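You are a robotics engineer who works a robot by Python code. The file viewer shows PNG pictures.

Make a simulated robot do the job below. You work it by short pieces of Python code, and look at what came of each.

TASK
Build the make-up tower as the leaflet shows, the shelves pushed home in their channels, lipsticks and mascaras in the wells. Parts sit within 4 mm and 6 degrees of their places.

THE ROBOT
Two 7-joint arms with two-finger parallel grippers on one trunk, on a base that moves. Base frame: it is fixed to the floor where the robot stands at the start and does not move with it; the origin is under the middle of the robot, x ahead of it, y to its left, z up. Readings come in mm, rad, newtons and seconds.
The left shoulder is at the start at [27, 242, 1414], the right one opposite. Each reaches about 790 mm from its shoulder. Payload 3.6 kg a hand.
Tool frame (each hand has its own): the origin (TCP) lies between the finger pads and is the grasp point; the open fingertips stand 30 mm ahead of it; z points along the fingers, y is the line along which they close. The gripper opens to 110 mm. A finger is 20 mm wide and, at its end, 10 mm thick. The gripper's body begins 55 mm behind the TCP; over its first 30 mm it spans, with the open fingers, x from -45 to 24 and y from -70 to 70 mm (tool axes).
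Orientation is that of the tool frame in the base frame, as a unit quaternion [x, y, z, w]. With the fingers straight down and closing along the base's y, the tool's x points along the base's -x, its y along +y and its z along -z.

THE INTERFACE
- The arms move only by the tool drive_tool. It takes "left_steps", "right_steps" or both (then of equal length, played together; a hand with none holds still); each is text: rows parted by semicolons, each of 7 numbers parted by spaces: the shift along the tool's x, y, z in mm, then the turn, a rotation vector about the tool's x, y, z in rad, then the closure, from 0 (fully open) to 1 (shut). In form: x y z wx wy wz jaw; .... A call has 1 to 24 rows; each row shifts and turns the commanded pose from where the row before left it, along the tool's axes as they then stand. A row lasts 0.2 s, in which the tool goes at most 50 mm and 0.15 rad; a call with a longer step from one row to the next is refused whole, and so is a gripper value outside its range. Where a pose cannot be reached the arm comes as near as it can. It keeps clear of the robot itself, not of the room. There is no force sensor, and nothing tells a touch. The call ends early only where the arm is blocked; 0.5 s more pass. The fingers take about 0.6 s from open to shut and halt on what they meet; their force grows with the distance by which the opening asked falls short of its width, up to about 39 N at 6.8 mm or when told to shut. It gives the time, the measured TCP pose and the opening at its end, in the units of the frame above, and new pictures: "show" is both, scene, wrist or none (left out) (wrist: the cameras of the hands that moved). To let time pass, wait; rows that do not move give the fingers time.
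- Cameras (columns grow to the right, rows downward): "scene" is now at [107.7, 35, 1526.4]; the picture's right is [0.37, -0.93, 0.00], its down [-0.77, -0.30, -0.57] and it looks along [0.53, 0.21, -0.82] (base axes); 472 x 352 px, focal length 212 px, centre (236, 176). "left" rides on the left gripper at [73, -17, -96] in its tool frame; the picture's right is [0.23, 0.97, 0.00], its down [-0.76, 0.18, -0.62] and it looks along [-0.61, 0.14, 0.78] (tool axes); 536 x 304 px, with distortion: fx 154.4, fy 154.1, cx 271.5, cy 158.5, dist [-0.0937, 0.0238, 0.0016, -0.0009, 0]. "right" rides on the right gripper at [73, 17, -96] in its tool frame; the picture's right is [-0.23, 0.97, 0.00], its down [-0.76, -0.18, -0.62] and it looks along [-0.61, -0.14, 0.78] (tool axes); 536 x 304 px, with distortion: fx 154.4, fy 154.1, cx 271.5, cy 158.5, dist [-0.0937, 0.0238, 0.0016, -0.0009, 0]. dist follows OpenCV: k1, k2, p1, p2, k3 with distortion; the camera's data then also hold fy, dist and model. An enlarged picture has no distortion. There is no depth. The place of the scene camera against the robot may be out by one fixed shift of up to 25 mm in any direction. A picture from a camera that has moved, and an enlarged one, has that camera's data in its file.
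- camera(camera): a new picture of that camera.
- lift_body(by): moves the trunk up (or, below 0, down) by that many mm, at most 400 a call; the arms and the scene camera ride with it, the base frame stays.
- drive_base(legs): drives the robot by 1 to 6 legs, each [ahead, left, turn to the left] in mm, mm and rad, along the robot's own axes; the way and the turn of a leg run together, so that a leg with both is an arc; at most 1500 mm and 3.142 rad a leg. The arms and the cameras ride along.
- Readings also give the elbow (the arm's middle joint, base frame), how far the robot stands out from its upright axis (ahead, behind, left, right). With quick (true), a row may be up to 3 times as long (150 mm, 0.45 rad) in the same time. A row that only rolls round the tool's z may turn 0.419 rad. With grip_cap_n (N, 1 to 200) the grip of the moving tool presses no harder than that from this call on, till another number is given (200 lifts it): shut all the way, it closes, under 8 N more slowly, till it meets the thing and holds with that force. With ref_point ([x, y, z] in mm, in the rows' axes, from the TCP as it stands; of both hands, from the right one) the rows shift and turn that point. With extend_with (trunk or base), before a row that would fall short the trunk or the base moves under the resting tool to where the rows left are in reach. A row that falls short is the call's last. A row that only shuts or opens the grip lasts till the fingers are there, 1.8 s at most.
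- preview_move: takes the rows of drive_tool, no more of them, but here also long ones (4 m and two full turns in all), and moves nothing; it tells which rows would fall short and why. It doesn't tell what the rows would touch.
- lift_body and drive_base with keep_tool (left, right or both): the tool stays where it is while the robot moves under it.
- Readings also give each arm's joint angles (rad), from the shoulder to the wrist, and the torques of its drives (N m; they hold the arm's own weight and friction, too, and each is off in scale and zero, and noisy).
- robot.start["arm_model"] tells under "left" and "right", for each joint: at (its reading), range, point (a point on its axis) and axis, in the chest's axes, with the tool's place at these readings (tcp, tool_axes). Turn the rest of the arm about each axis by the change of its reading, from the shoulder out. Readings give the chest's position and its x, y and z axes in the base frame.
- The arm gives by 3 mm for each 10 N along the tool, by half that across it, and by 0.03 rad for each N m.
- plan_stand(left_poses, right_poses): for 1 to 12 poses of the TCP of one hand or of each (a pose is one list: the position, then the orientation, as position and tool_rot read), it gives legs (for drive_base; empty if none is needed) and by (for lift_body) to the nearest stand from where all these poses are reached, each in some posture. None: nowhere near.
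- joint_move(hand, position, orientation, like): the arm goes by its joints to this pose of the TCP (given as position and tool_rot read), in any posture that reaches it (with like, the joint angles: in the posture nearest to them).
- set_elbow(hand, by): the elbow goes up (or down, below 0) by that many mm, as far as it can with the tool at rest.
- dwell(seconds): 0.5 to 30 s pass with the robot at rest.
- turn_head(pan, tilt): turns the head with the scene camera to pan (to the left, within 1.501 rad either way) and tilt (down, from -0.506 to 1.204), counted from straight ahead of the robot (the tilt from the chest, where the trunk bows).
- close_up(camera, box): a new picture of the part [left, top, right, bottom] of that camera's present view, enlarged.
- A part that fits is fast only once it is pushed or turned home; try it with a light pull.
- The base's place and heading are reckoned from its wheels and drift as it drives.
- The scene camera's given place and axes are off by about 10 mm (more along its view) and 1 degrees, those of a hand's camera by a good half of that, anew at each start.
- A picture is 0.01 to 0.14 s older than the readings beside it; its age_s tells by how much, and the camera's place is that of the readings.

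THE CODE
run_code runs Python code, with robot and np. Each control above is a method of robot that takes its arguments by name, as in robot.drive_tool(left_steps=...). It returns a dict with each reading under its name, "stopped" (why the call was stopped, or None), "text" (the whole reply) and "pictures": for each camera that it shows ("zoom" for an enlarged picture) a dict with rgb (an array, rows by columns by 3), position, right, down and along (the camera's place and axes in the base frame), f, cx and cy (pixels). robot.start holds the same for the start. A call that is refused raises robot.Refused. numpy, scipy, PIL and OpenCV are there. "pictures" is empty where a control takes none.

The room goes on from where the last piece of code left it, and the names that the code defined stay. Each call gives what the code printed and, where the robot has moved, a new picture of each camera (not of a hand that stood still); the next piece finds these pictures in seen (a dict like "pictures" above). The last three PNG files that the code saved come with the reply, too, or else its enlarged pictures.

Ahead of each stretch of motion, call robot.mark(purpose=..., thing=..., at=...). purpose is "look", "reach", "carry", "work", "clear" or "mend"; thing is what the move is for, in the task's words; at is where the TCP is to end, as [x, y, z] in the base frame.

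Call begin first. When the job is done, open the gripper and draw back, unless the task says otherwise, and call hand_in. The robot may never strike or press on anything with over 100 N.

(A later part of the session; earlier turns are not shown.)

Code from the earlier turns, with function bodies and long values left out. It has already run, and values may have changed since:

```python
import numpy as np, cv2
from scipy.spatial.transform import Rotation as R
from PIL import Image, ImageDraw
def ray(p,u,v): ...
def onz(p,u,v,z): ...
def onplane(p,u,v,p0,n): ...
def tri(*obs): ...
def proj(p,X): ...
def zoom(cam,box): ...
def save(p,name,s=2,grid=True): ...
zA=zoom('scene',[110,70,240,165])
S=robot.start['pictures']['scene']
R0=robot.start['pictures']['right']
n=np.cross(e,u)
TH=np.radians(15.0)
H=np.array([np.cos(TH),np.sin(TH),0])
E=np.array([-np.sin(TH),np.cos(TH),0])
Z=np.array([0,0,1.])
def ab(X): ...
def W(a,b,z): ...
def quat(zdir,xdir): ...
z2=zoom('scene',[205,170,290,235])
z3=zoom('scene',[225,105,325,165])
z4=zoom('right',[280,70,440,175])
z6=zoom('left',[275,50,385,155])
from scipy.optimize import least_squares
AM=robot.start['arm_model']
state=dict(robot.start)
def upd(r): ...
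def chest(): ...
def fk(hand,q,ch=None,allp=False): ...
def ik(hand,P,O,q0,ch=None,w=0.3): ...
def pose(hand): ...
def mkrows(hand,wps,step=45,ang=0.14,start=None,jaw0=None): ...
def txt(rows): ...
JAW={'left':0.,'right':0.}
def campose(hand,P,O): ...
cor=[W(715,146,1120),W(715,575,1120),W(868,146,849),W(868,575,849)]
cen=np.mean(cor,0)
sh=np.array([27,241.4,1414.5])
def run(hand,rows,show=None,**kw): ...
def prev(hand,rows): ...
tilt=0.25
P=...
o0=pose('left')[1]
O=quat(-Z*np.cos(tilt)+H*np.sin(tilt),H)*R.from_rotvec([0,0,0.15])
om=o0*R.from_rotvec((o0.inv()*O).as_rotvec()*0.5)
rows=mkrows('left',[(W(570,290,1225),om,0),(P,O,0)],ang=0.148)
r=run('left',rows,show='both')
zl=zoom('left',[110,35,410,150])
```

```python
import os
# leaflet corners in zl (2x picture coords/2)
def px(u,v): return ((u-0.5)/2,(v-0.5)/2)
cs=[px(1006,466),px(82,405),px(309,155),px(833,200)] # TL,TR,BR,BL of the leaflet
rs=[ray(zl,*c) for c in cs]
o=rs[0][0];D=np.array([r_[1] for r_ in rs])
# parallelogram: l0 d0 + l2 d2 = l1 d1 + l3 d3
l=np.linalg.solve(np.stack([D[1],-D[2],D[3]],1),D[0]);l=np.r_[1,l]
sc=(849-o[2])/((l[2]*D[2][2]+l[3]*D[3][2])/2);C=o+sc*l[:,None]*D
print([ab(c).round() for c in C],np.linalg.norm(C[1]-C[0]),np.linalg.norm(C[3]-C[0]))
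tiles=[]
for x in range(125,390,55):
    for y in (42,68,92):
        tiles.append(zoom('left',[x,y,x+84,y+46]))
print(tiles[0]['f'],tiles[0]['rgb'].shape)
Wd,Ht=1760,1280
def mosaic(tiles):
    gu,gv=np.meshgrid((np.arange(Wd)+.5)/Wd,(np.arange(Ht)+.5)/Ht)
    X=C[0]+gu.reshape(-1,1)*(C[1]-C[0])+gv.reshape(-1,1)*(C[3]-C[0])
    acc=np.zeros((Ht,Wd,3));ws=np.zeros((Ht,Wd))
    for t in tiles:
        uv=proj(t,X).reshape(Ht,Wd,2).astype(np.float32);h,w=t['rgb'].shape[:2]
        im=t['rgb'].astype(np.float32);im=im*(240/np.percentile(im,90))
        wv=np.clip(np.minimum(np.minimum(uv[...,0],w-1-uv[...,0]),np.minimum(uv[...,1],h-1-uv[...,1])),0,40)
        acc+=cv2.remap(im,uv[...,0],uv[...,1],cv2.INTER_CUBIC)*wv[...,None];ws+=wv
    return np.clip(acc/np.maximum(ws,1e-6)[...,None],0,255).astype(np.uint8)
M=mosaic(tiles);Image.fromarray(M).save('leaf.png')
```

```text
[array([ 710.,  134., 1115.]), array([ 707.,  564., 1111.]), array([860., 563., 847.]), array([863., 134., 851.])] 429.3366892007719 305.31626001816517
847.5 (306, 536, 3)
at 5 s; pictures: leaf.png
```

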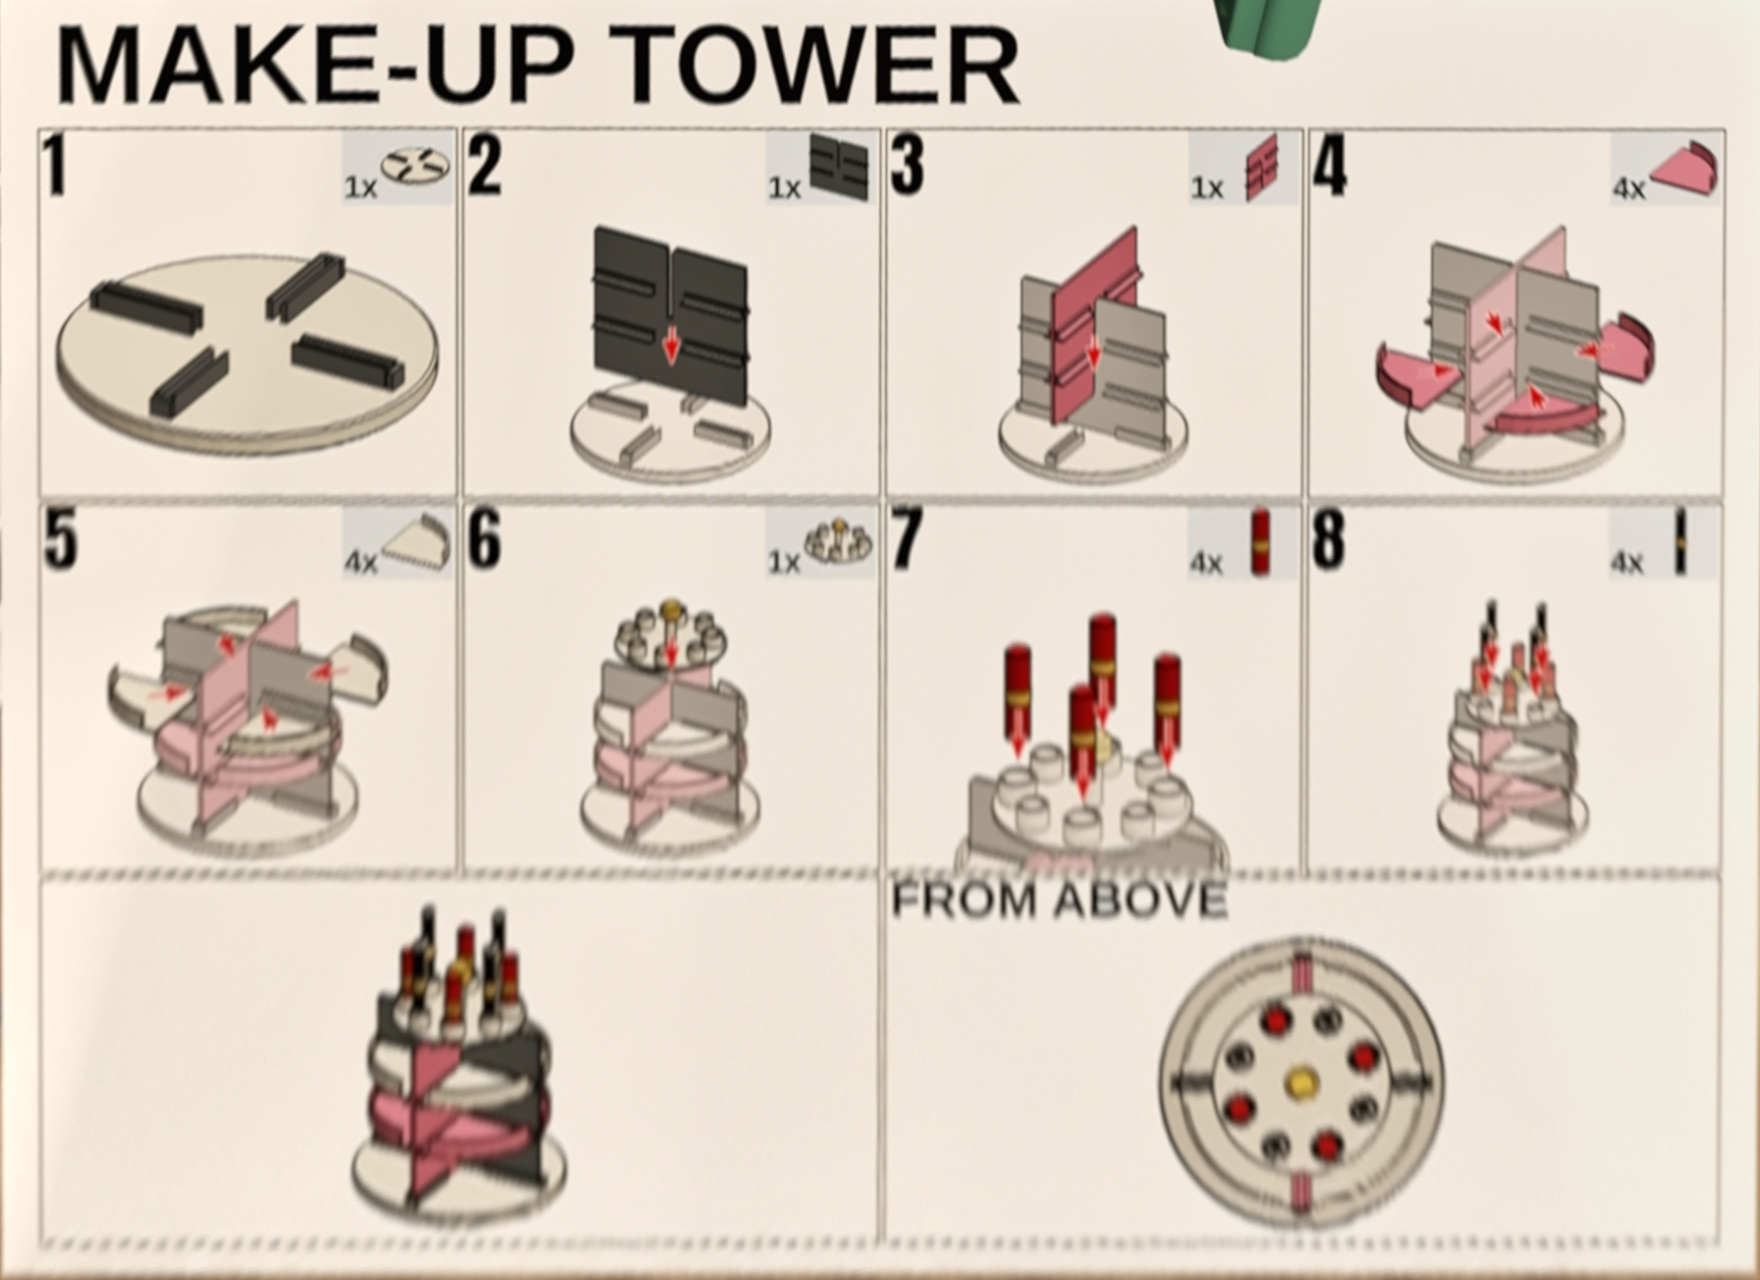

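```python
Mi=Image.fromarray(M)
out=Image.new('RGB',(1800,1200),'white')
for i,b in enumerate([(1350,190,1700,490),(560,560,800,870),(1610,130,1730,210),(340,505,460,585),(765,505,885,585),(1140,920,1470,1240)]):
    c=Mi.crop(b);s=min(600/c.size[0],600/c.size[1]);out.paste(c.resize((int(c.size[0]*s),int(c.size[1]*s)),Image.LANCZOS),((i%3)*600,(i//3)*600))
out.save('a.png')
l_top=zoom('left',[350,62,430,125]);l_cos=zoom('left',[405,75,510,135]);l_sh=zoom('left',[335,130,455,205]);l_disc=zoom('left',[220,132,305,204])
save(l_top,'b.png');save(l_sh,'c.png')
```

```text
at 5 s; pictures: a.png, b.png, c.png
```

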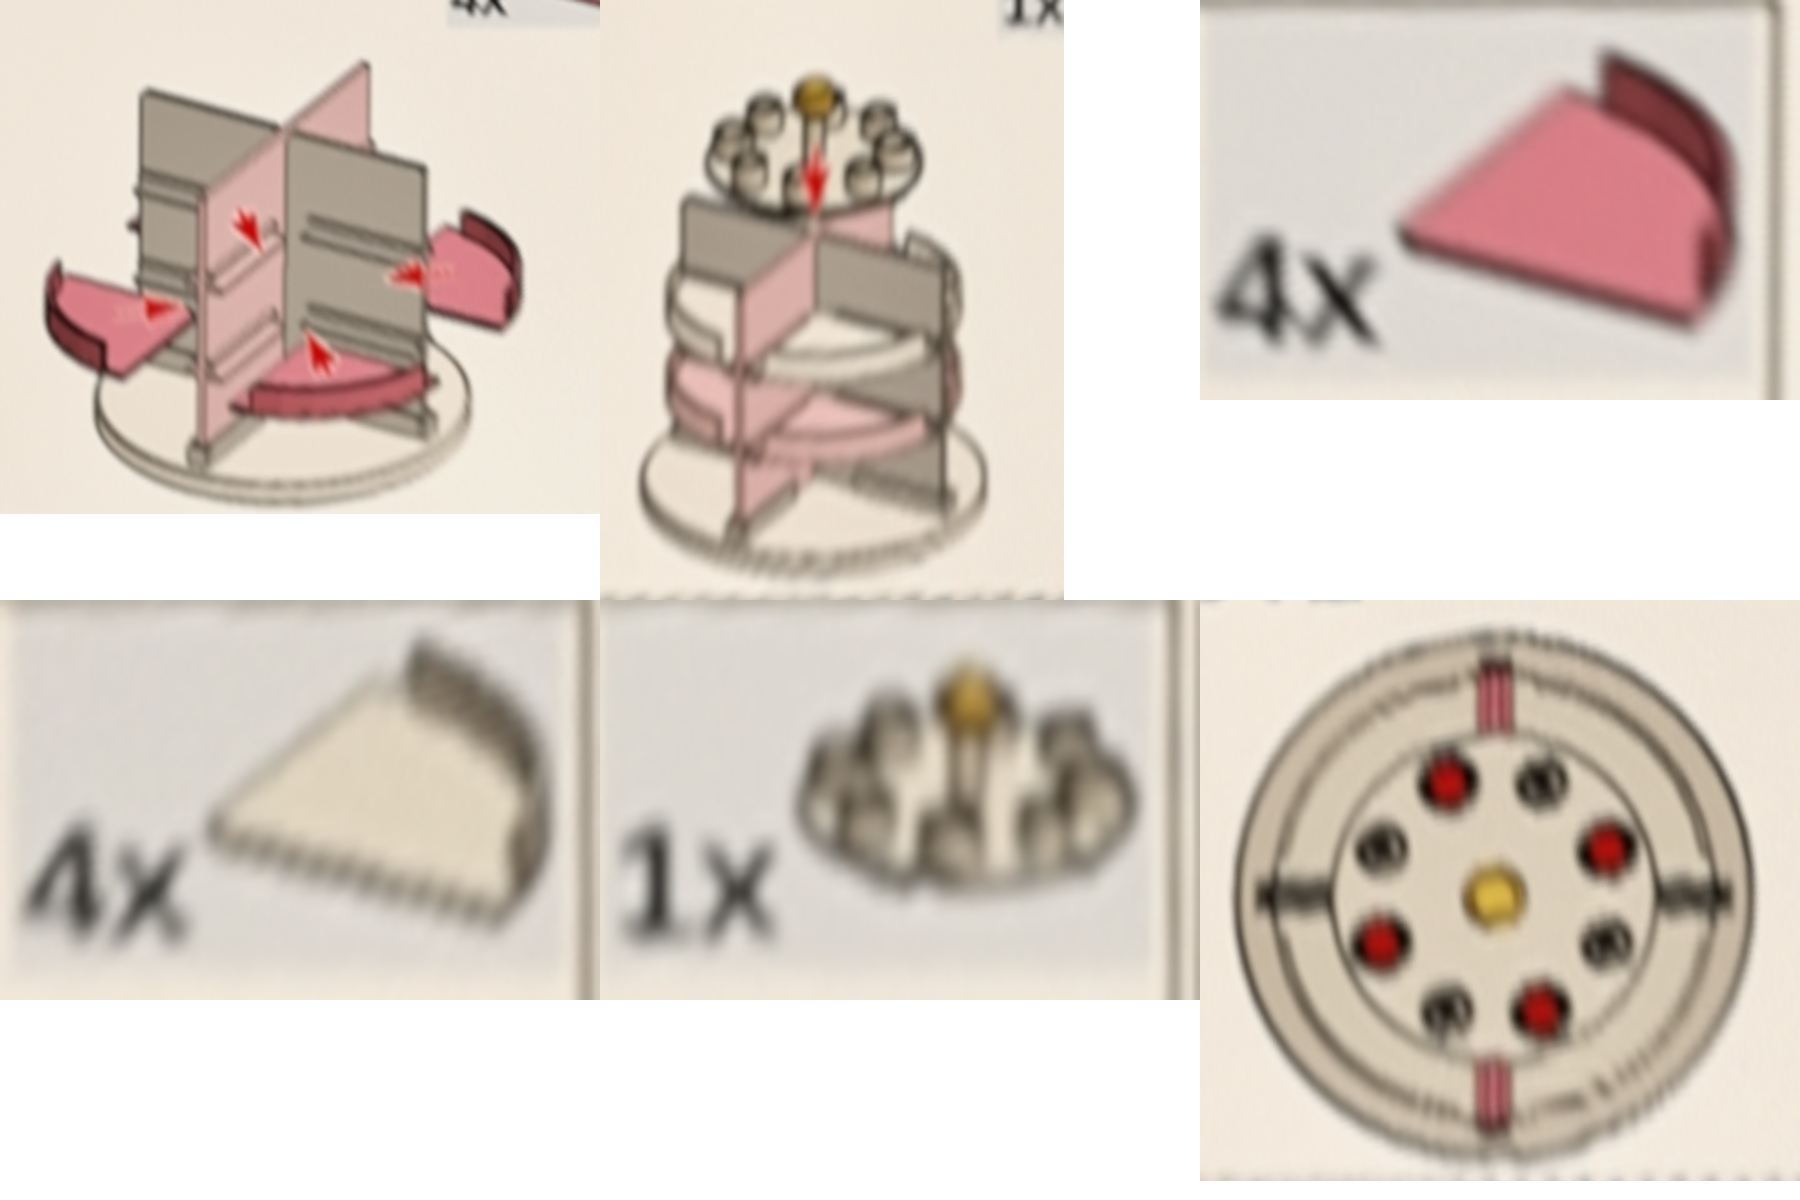

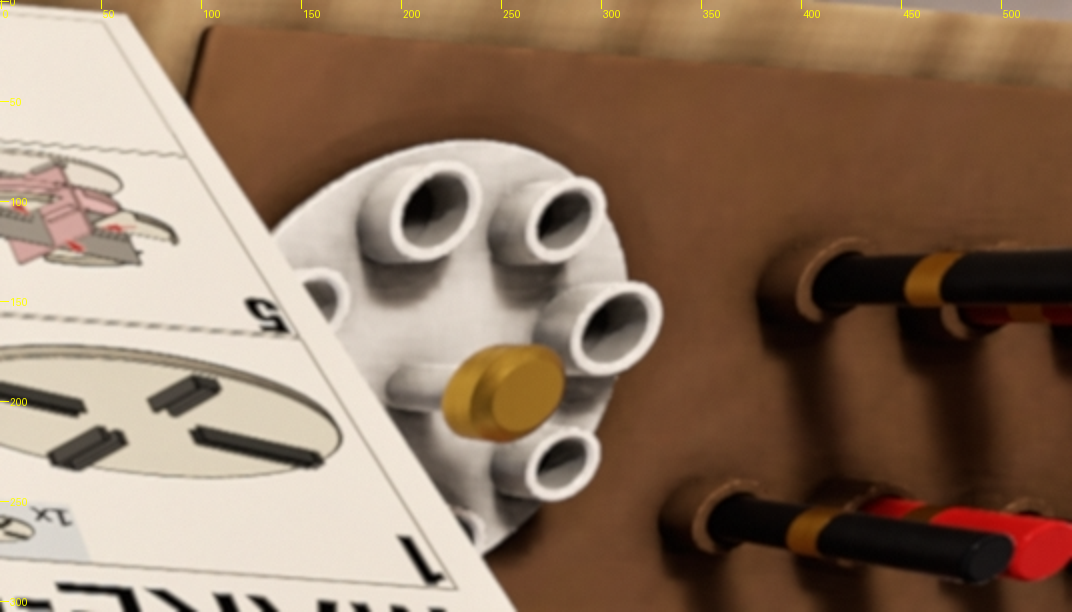

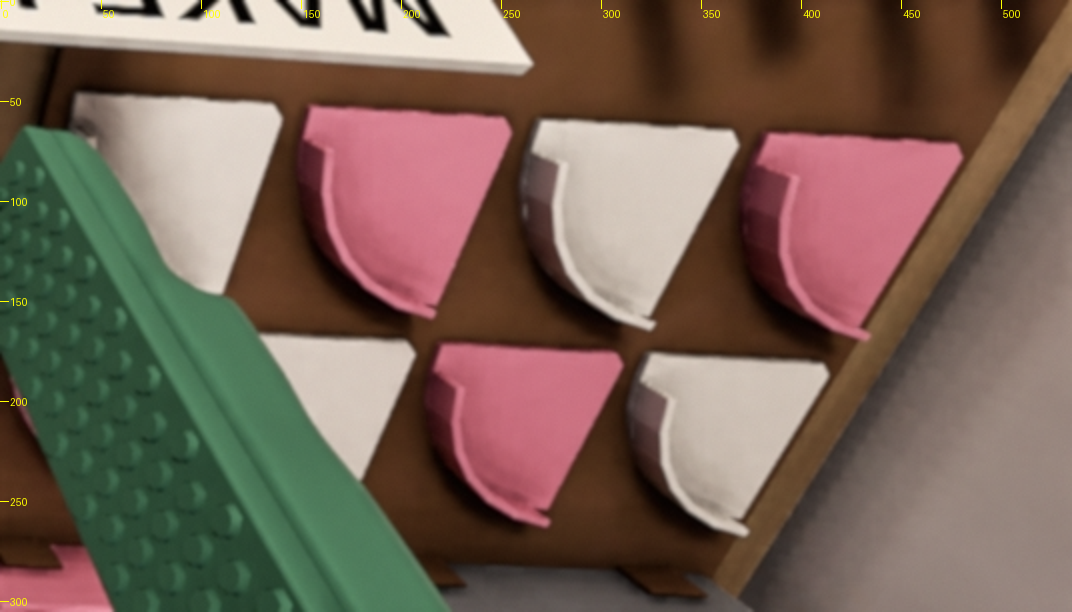

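```python
def T2(*obs): 
    X,e=tri(*[(p,*px(u,v)) for p,u,v in obs]);return ab(X).round(1),e
print('pink TL',T2((z2,99,231),(z4,949,258)))
print('pink BL',T2((z2,141,535),(z4,565,97)))
print('pink slot bottom L',T2((z2,455,562),(z4,340,211)))
print('pink low rail L',T2((z2,131,484),(z4,643,108)),T2((z2,133,457),(z4,660,129)))
print('pink up rail L',T2((z2,118,383),(z4,767,152)),T2((z2,116,349),(z4,786,178)))
print('pink low rail R',T2((z2,407,509),(z4,419,217)))
for nm,uv in dict(pTR=(190,567),pBR=(128,320),pTL=(949,258),pBL=(565,97),lo1=(643,122),lo2=(660,140),up1=(767,170),up2=(786,190)).items():
    print(nm,ab(onplane(z4,*px(*uv),W(381,0,0),H)))
print('knob top',T2((z3,231,265),(l_top,529,388)))
print('well',T2((z3,187,244),(l_top,436,211)),T2((z3,339,301),(l_top,615,328)))
print('shelf2 corner',T2((z3,265,600),(l_sh,311,105)),T2((z3,479,617),(l_sh,505,117)))
print('mascara top',T2((z3,549,284),(l_top,988,559)))
def Z2(p,u,v,z): return ab(onz(p,*px(u,v),z)).round(1)
print('shelf pts',[Z2(l_sh,*uv,852) for uv in [(311,105),(505,117),(513,131),(434,306),(540,119),(731,129),(767,133),(955,144),(440,343),(616,352),(549,509)]])
save(l_disc,'a.png');save(l_cos,'b.png')
```

```text
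pink TL (array([ 383. ,  102. , 1039.5]), [7.8, 7.8])
pink BL (array([381.1, 102.9, 858.5]), [6.9, 6.9])
pink slot bottom L (array([383.8,   6.4, 857.3]), [7.1, 7.1])
pink low rail L (array([370.4,  99.8, 919.7]), [7.3, 7.3]) (array([374.8,  99.2, 929.8]), [6.7, 6.7])
pink up rail L (array([370.3,  99.3, 981.5]), [8.3, 8.3]) (array([377.7, 100.8, 986.8]), [8.1, 8.1])
pink low rail R (array([373.9,  21.8, 915.4]), [7.2, 7.2])
pTR [ 381.     -98.874 1039.963]
pBR [381.    -99.63  854.023]
pTL [ 381.     109.378 1031.426]
pBL [381.    109.93  842.373]
lo1 [381.    112.843 894.03 ]
lo2 [381.    108.517 912.536]
up1 [381.    113.474 959.882]
up2 [381.    109.435 974.575]
knob top (array([764.1,  27.1, 941.3]), [0.6, 0.6])
well (array([810.7,  49.7, 909. ]), [1.5, 1.5]) (array([783.7, -20.7, 907.2]), [1.2, 1.2])
shelf2 corner (array([633.3,   0. , 879.6]), [1.2, 1.2]) (array([634.1, -87.7, 879.7]), [1.4, 1.4])
mascara top (array([ 730. , -100.2,  974.1]), [1.4, 1.4])
shelf pts [array([625.3, -19.4, 852. ]), array([ 626., -112.,  852.]), array([ 619.6, -118.7,  852. ]), array([ 527.5, -118.8,  852. ]), array([ 626.2, -128.8,  852. ]), array([ 627.8, -221.2,  852. ]), array([ 627.1, -239.3,  852. ]), array([ 628.2, -332.3,  852. ]), array([ 507.1, -130.5,  852. ]), array([ 507.9, -223.6,  852. ]), array([ 409.5, -233.3,  852. ])]
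at 5 s; pictures: a.png, b.png
```

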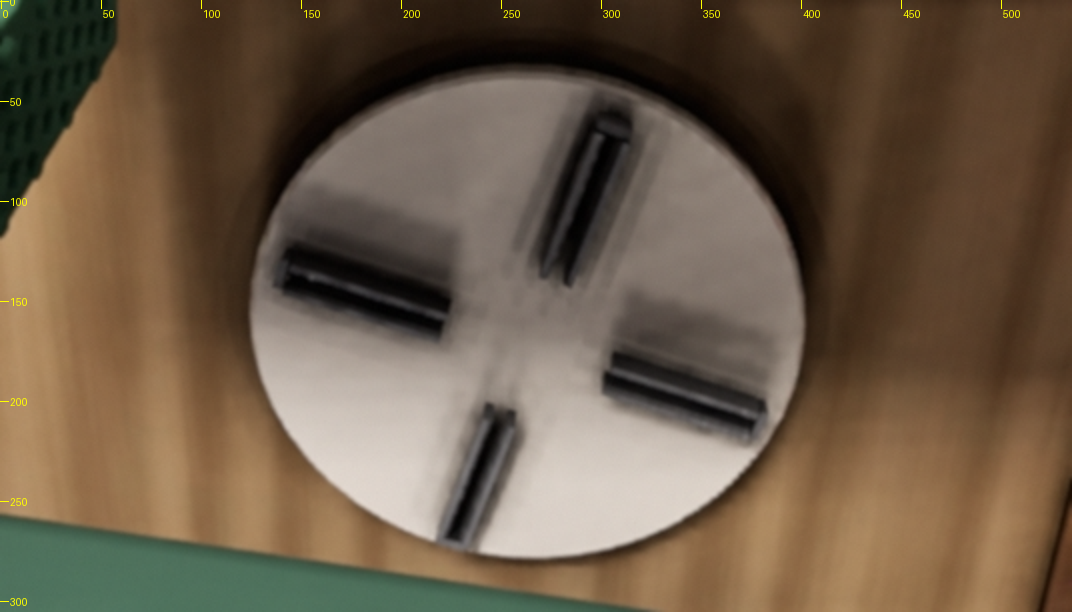

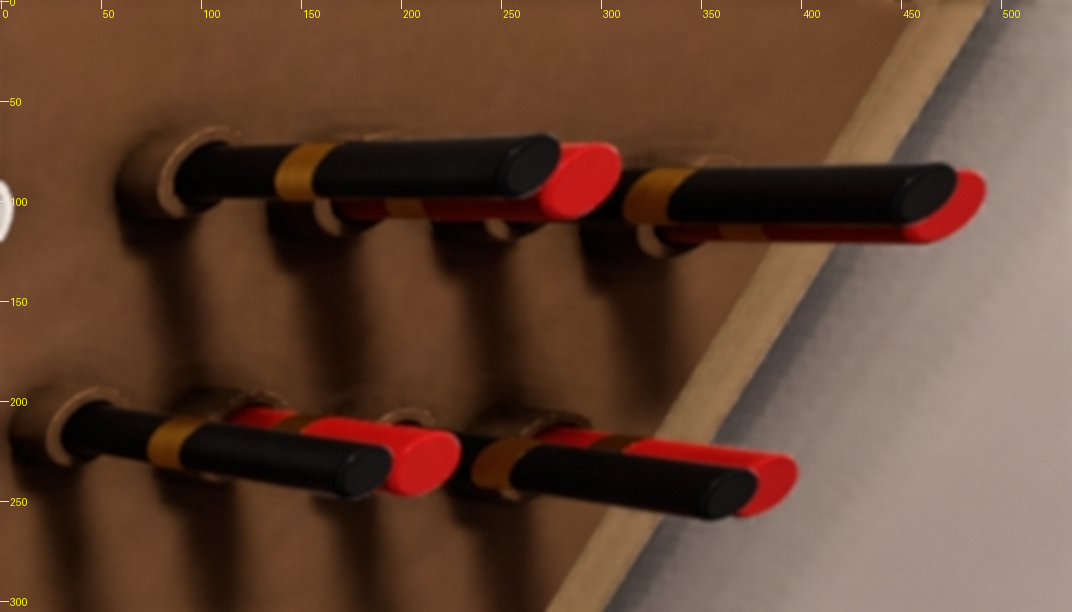

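```python
g1=zoom('scene',[265,165,375,260]);g2=zoom('scene',[95,0,180,65])
save(zA,'a.png',3);save(g1,'b.png',3);save(g2,'c.png',2)
```

```text
at 5 s; pictures: a.png, b.png, c.png
```

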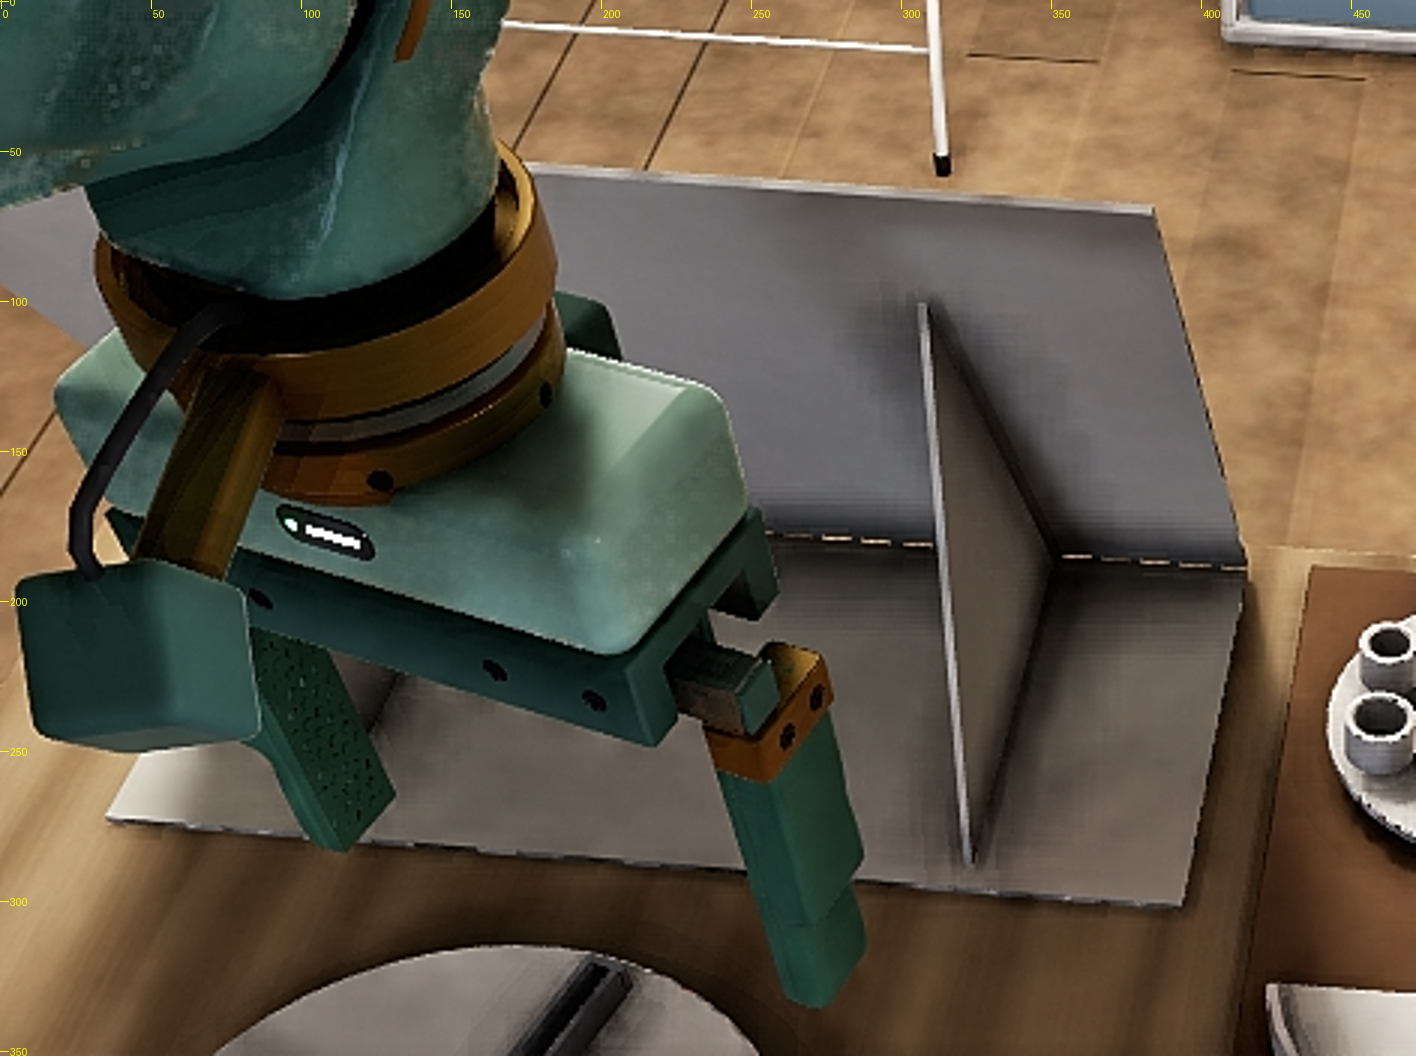

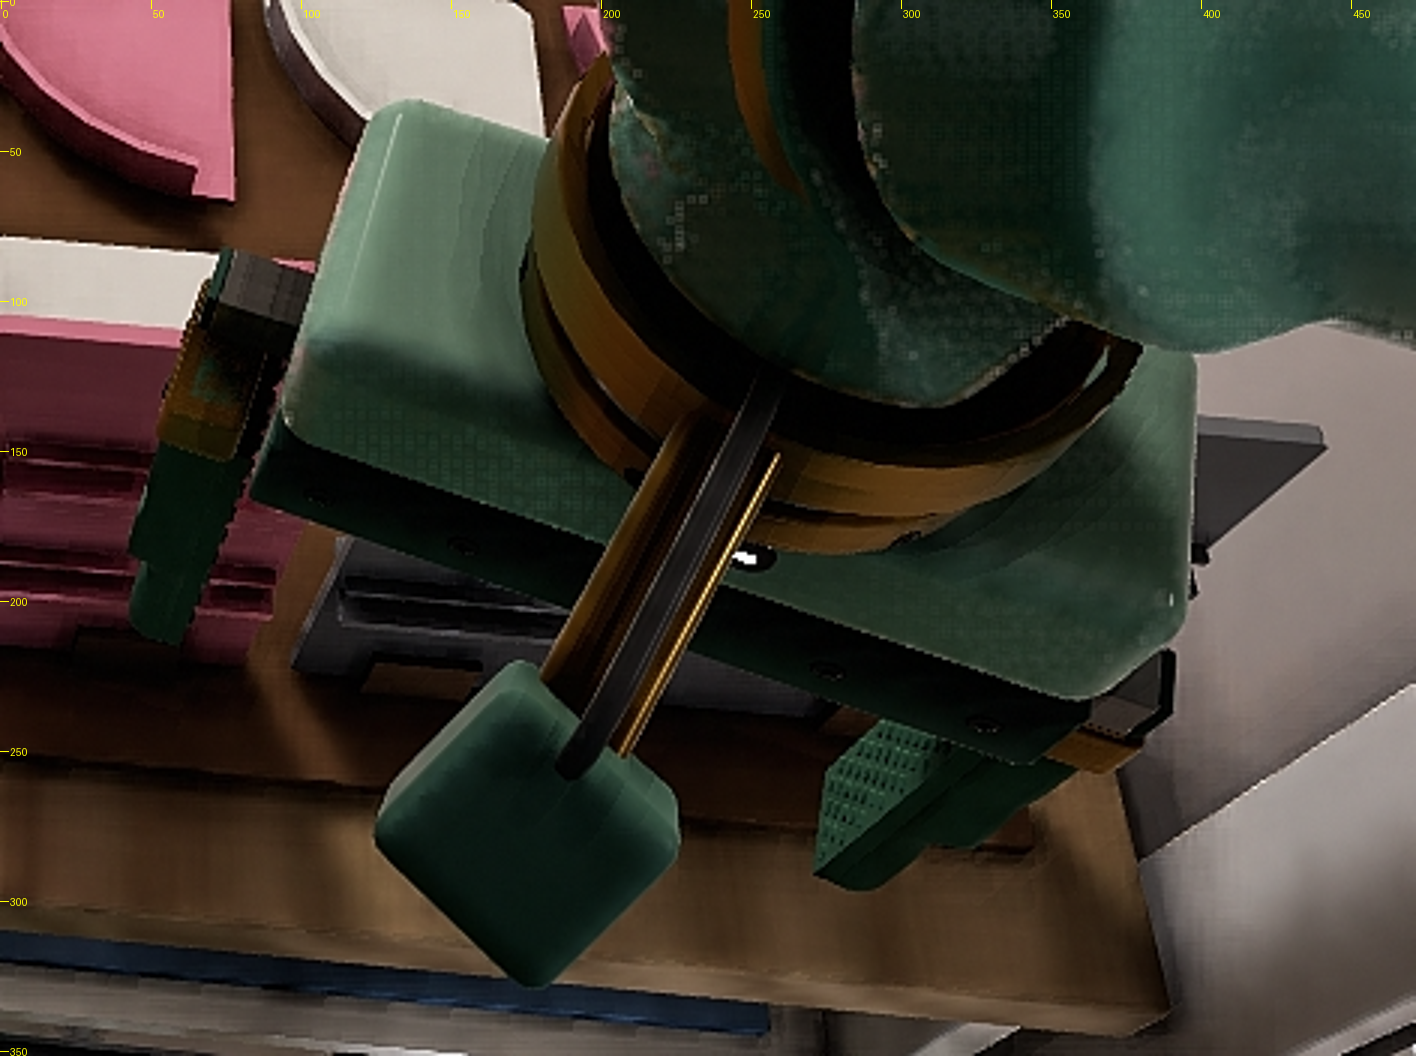

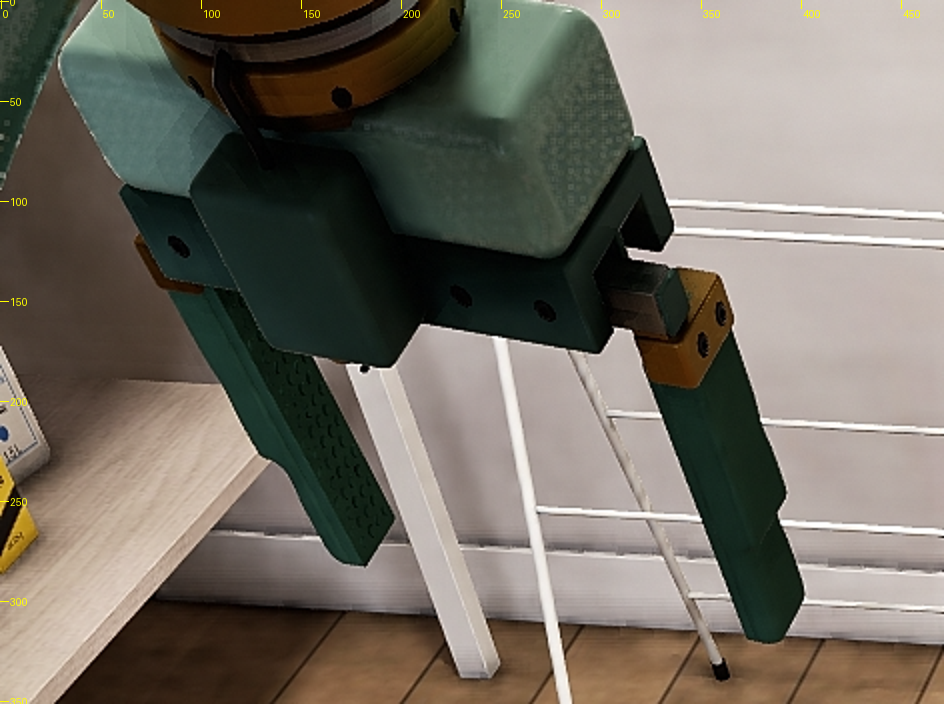

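```python
g3=zoom('right',[170,0,400,130]);g4=zoom('scene',[140,215,370,330]);
save(g3,'a.png',3);save(g4,'b.png',3)
print(ab(tri((S,218,265),(R0,315,52))[0]),ab(tri((S,300,272),(R0,245,92))[0]))
S1=seen['scene'] if 'scene' in seen else None
save(robot.camera(camera='scene')['pictures']['scene'],'c.png',3)
```

```text
[361.143 134.784 236.461] [ 268.782 -183.147  791.729]
at 5 s; pictures: a.png, b.png, c.png
```

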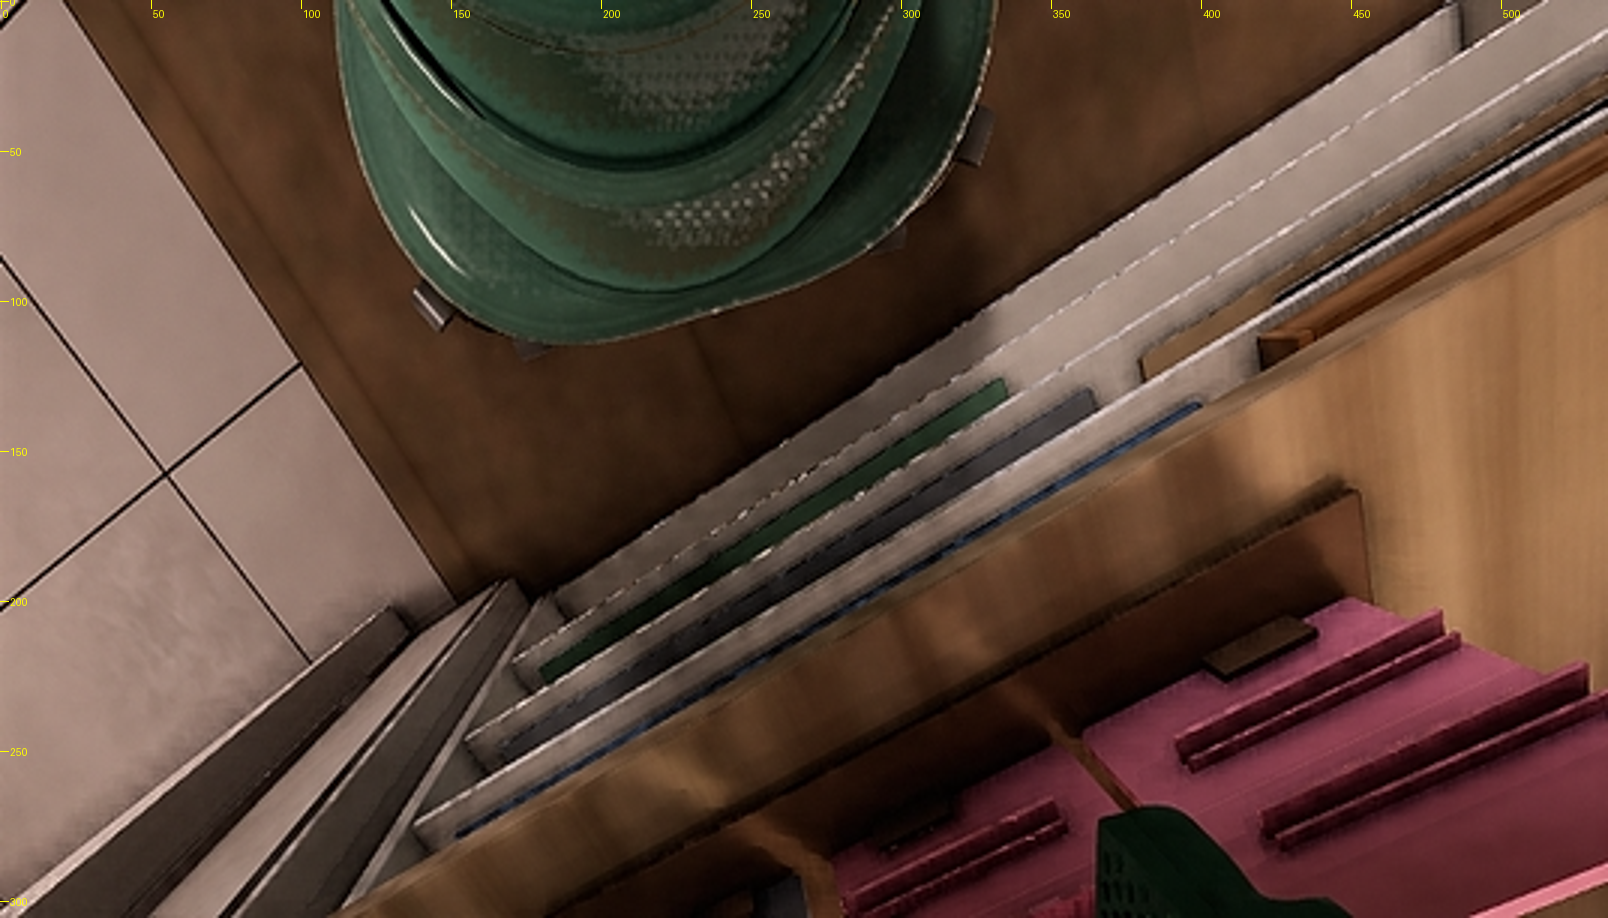

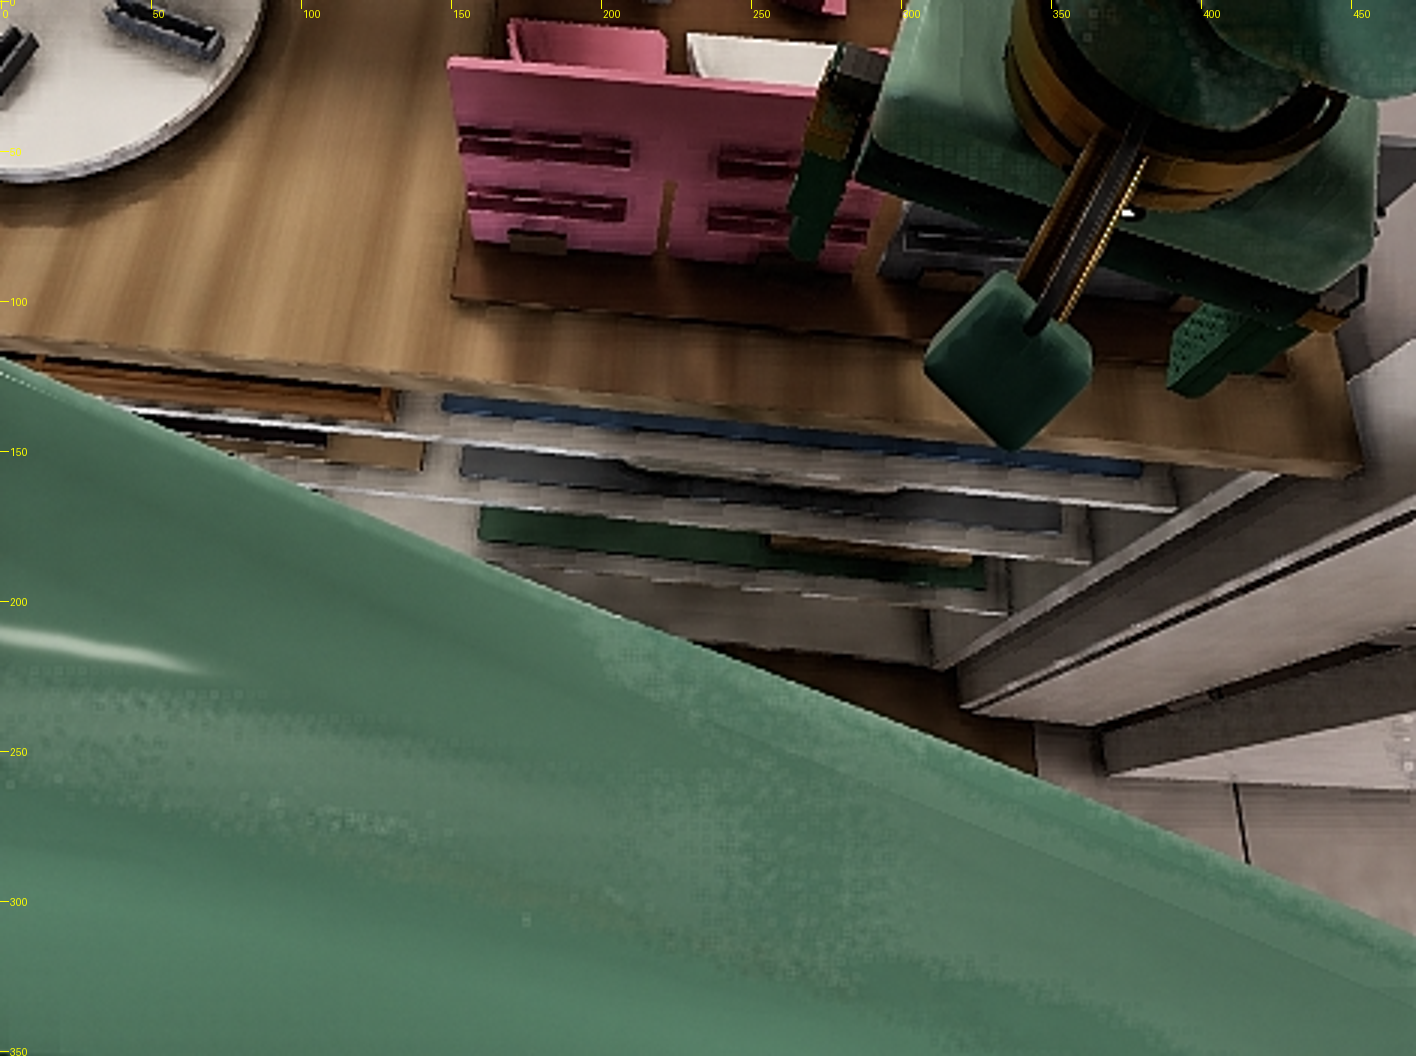

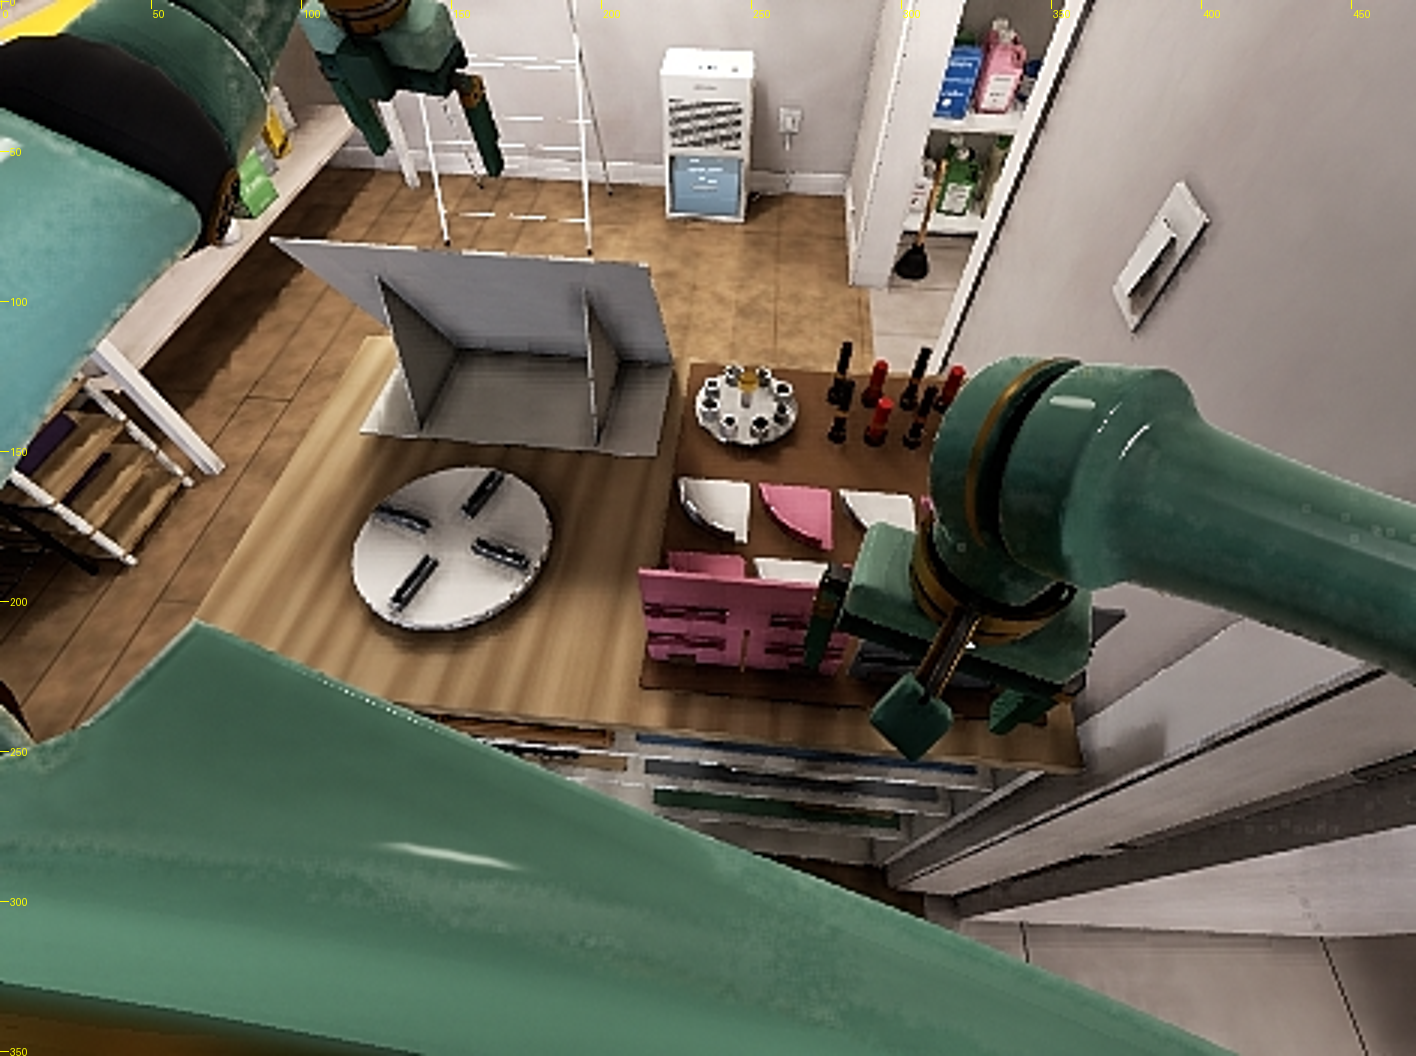

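```python
def p3(u,v): return ((u-1)/3,(v-1)/3)
for z in(60,130,200):
    print(z,[onz(g3,*p3(*uv),z)[:2].round().tolist() for uv in [(338,40),(370,200),(440,310),(520,340),(600,343),(750,305),(880,235),(955,150),(995,30)]])
print('rack bottom',[ab(onz(g3,*p3(*uv),z)).round() for z in(0,60) for uv in [(545,595),(1000,300),(1450,5)]])
for a_,b_ in [((413,822),(1176,511)),((465,738),(1088,562)),((513,660),(1005,613)),((1200,403),(443,395))]:
    X,e=tri((g3,*p3(*a_)),(g4,*p3(*b_)));print(ab(X),e)
```

```text
60 [[-46.0, -266.0], [51.0, -283.0], [136.0, -252.0], [174.0, -186.0], [194.0, -112.0], [199.0, 34.0], [178.0, 160.0], [138.0, 231.0], [73.0, 268.0]]
130 [[-31.0, -250.0], [60.0, -267.0], [140.0, -238.0], [177.0, -176.0], [195.0, -106.0], [200.0, 32.0], [180.0, 150.0], [142.0, 216.0], [81.0, 252.0]]
200 [[-15.0, -235.0], [69.0, -250.0], [145.0, -223.0], [179.0, -165.0], [196.0, -100.0], [201.0, 29.0], [182.0, 140.0], [146.0, 202.0], [89.0, 235.0]]
rack bottom [array([ 321., -342.,    0.]), array([315., 204.,   0.]), array([308., 607.,   0.]), array([ 315., -329.,   60.]), array([310., 191.,  60.]), array([303., 574.,  60.])]
[ 302.453 -282.695  786.627] [6.5, 6.5]
[ 285.404 -250.17   741.735] [2.4, 2.4]
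[ 285.558 -249.672  579.678] [1.6, 1.6]
[338.365 124.822 699.588] [10.6, 10.6]
at 5 s; pictures: none, as the robot has not moved
```

```python
g5=zoom('left',[0,120,190,304]);save(g5,'a.png',2)
print('disc',[Z2(l_disc,*uv,868) for uv in [(250,310),(805,320),(525,70),(530,560)]],[Z2(z6,*uv,868) for uv in [(268,380),(785,270),(580,78),(470,575)]])
print([Z2(l_disc,*uv,880) for uv in [(612,122),(457,543),(283,268),(760,420)]],[Z2(z6,*uv,880) for uv in [(652,125),(430,560),(308,322),(725,430)]])
psi=np.radians(25);hd=TH+psi;Bc=W(35,280,0);RB=R.from_rotvec([0,0,hd])
chn=(RB.apply([7.5,0,0])+Bc+np.array([0,0,1414.5-150]),RB.as_matrix()@chest()[1])
def azv(d): d=np.radians(d);return H*np.cos(d)+E*np.sin(d)
TC=W(490,370,0)
def down(yaz): # fingers down, tool y at table azimuth yaz
    y=azv(yaz);return quat(-Z,np.cross(y,-Z))
q=np.array(state['right_joint angles'])
for nm,P,O in [('black',W(375,-210,1040),down(180)),('blk place',TC+Z*1060,down(241)),('pink',W(375,0,1040),down(180)),('pink hi',TC+Z*1240,down(151)),('sh',W(440,65,890),down(135)),('near',TC+azv(196)*100+Z*970,down(196)),('right',TC+azv(286)*100+Z*970,down(286)),('near',TC+azv(196)*100+Z*970,down(196)),('sh far',W(560,-268,890),down(135)),('left',TC+azv(106)*120+Z*970,down(106)),('far',TC+azv(16)*120+Z*970,down(16))]:
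    q,e=ik('right',P,O,q,chn);print(nm,q,round(e,1))
```

```text
disc [array([493.6, 472.9, 868. ]), array([504.3, 240.9, 868. ]), array([605.8, 363.8, 868. ]), array([370.9, 350.2, 868. ])] [array([498.6, 252.6, 868. ]), array([455.9, 481.2, 868. ]), array([381.3, 372. , 868. ]), array([616.6, 369.8, 868. ])]
[array([591.4, 329.4, 880. ]), array([388.1, 383.1, 880. ]), array([520.3, 456. , 880. ]), array([461.2, 256.1, 880. ])] [array([396.5, 399.3, 880. ]), array([597.5, 341.8, 880. ]), array([467.7, 269.1, 880. ]), array([526.2, 474.4, 880. ])]
Traceback (most recent call last):
  File "code18", line 13, in <module>
    q,e=ik('right',P,O,q,chn);print(nm,q,round(e,1))
        ~~^^^^^^^^^^^^^^^^^^^
  File "code8", line 27, in ik
    s=least_squares(f,q0,bounds=(rg[:,0]+.02,rg[:,1]-.02));return s.x,np.linalg.norm(s.fun[:6])
  File "code8", line 26, in f
    p,o=fk(hand,q,ch);return np.r_[p-P,200*R.from_matrix(o@O.T).as_rotvec(),w*(q-q0)]
                                                           ^^^
AttributeError: 'scipy.spatial.transform._rotation.Rotation' object has no attribute 'T'
at 5 s; pictures: a.png
```

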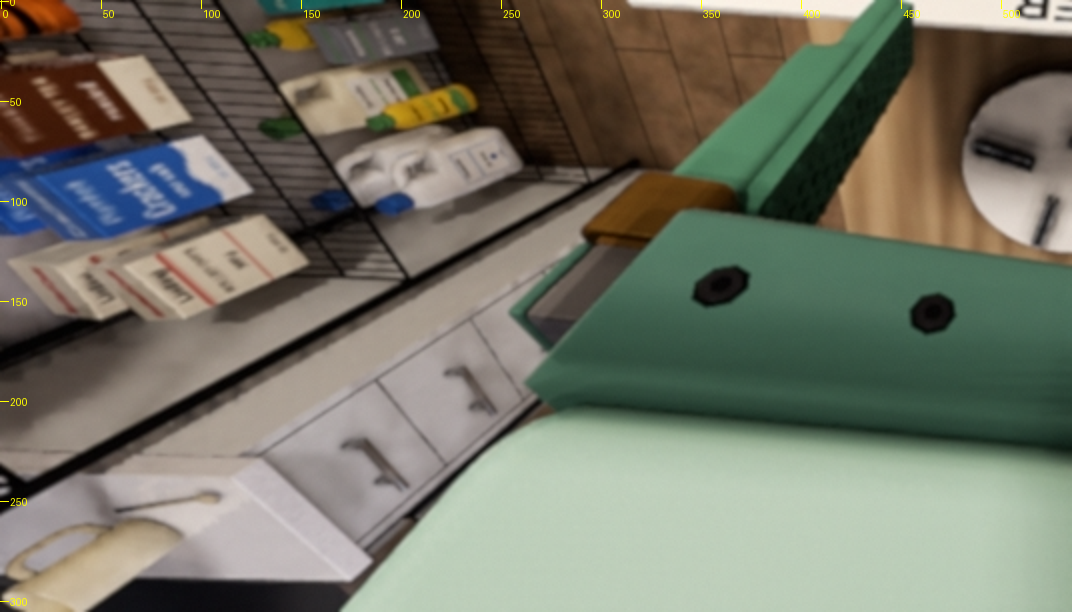

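```python
def ik(hand,P,O,q0,ch=None,w=0.3):
    Om=O.as_matrix()
    rg=np.array(AM[hand]['range']);q0=np.clip(np.array(q0,float),rg[:,0]+.03,rg[:,1]-.03)
    def f(q):
        p,o=fk(hand,q,ch);return np.r_[p-P,200*R.from_matrix(o@Om.T).as_rotvec(),w*(q-q0)]
    s=least_squares(f,q0,bounds=(rg[:,0]+.02,rg[:,1]-.02));return s.x,np.linalg.norm(s.fun[:6])
print('floor things',[Z2(g5,*uv,0) for uv in [(637,162),(550,405),(400,530),(545,100)]])
TC=W(494,363,0)
q=np.array(state['right_joint angles'])
for nm,P,O in [('black',W(375,-210,1040),down(180)),('blk place',TC+Z*1060,down(254.6)),('pink',W(375,0,1040),down(180)),('pink hi',TC+Z*1240,down(164.6)),('sh',W(440,65,890),down(135)),('near',TC+azv(210)*100+Z*970,down(210)),('right',TC+azv(300)*100+Z*970,down(300)),('near',TC+azv(210)*100+Z*970,down(210)),('sh far',W(560,-268,890),down(135)),('left',TC+azv(120)*120+Z*970,down(120)),('far',TC+azv(30)*120+Z*970,down(30))]:
    q,e=ik('right',P,O,q,chn);print(nm,q,round(e,1))
```

```text
floor things [array([ -62.4, 1722.5,    0. ]), array([-1259.9,  2444.1,     0. ]), array([-2236.7,  3517.4,     0. ]), array([ 134.6, 1923.5,    0. ])]
black [ 2.351  2.448 -1.831  2.076  2.445 -2.842 -0.252] 0.0
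blk place [ 1.507  0.521 -1.505  1.692  2.142 -1.958 -0.63 ] 0.0
pink [ 2.009  1.963 -2.053  2.493  2.128 -2.028  0.108] 14.2
pink hi [ 2.175  0.441 -1.878  1.54   2.701 -1.893  0.754] 0.0
sh [ 1.583  1.354 -2.267  2.164  1.449 -1.18   0.916] 0.0
near [ 1.658  0.579 -2.009  2.059  1.829 -1.409  0.24 ] 0.0
right [ 1.492  0.733 -1.764  1.672  1.934 -1.575 -1.805] 0.0
near [ 1.629  0.59  -1.974  2.059  1.829 -1.445  0.248] 0.0
sh far [ 1.347  1.5   -2.091  0.994  2.334 -1.103 -0.706] 0.0
left [ 1.936 -0.118 -2.444  1.434  2.467 -0.937  1.28 ] 0.0
far [ 1.751 -0.01  -2.546  0.864  2.77  -1.205  2.346] 0.0
at 5 s; pictures: none, as the robot has not moved
```

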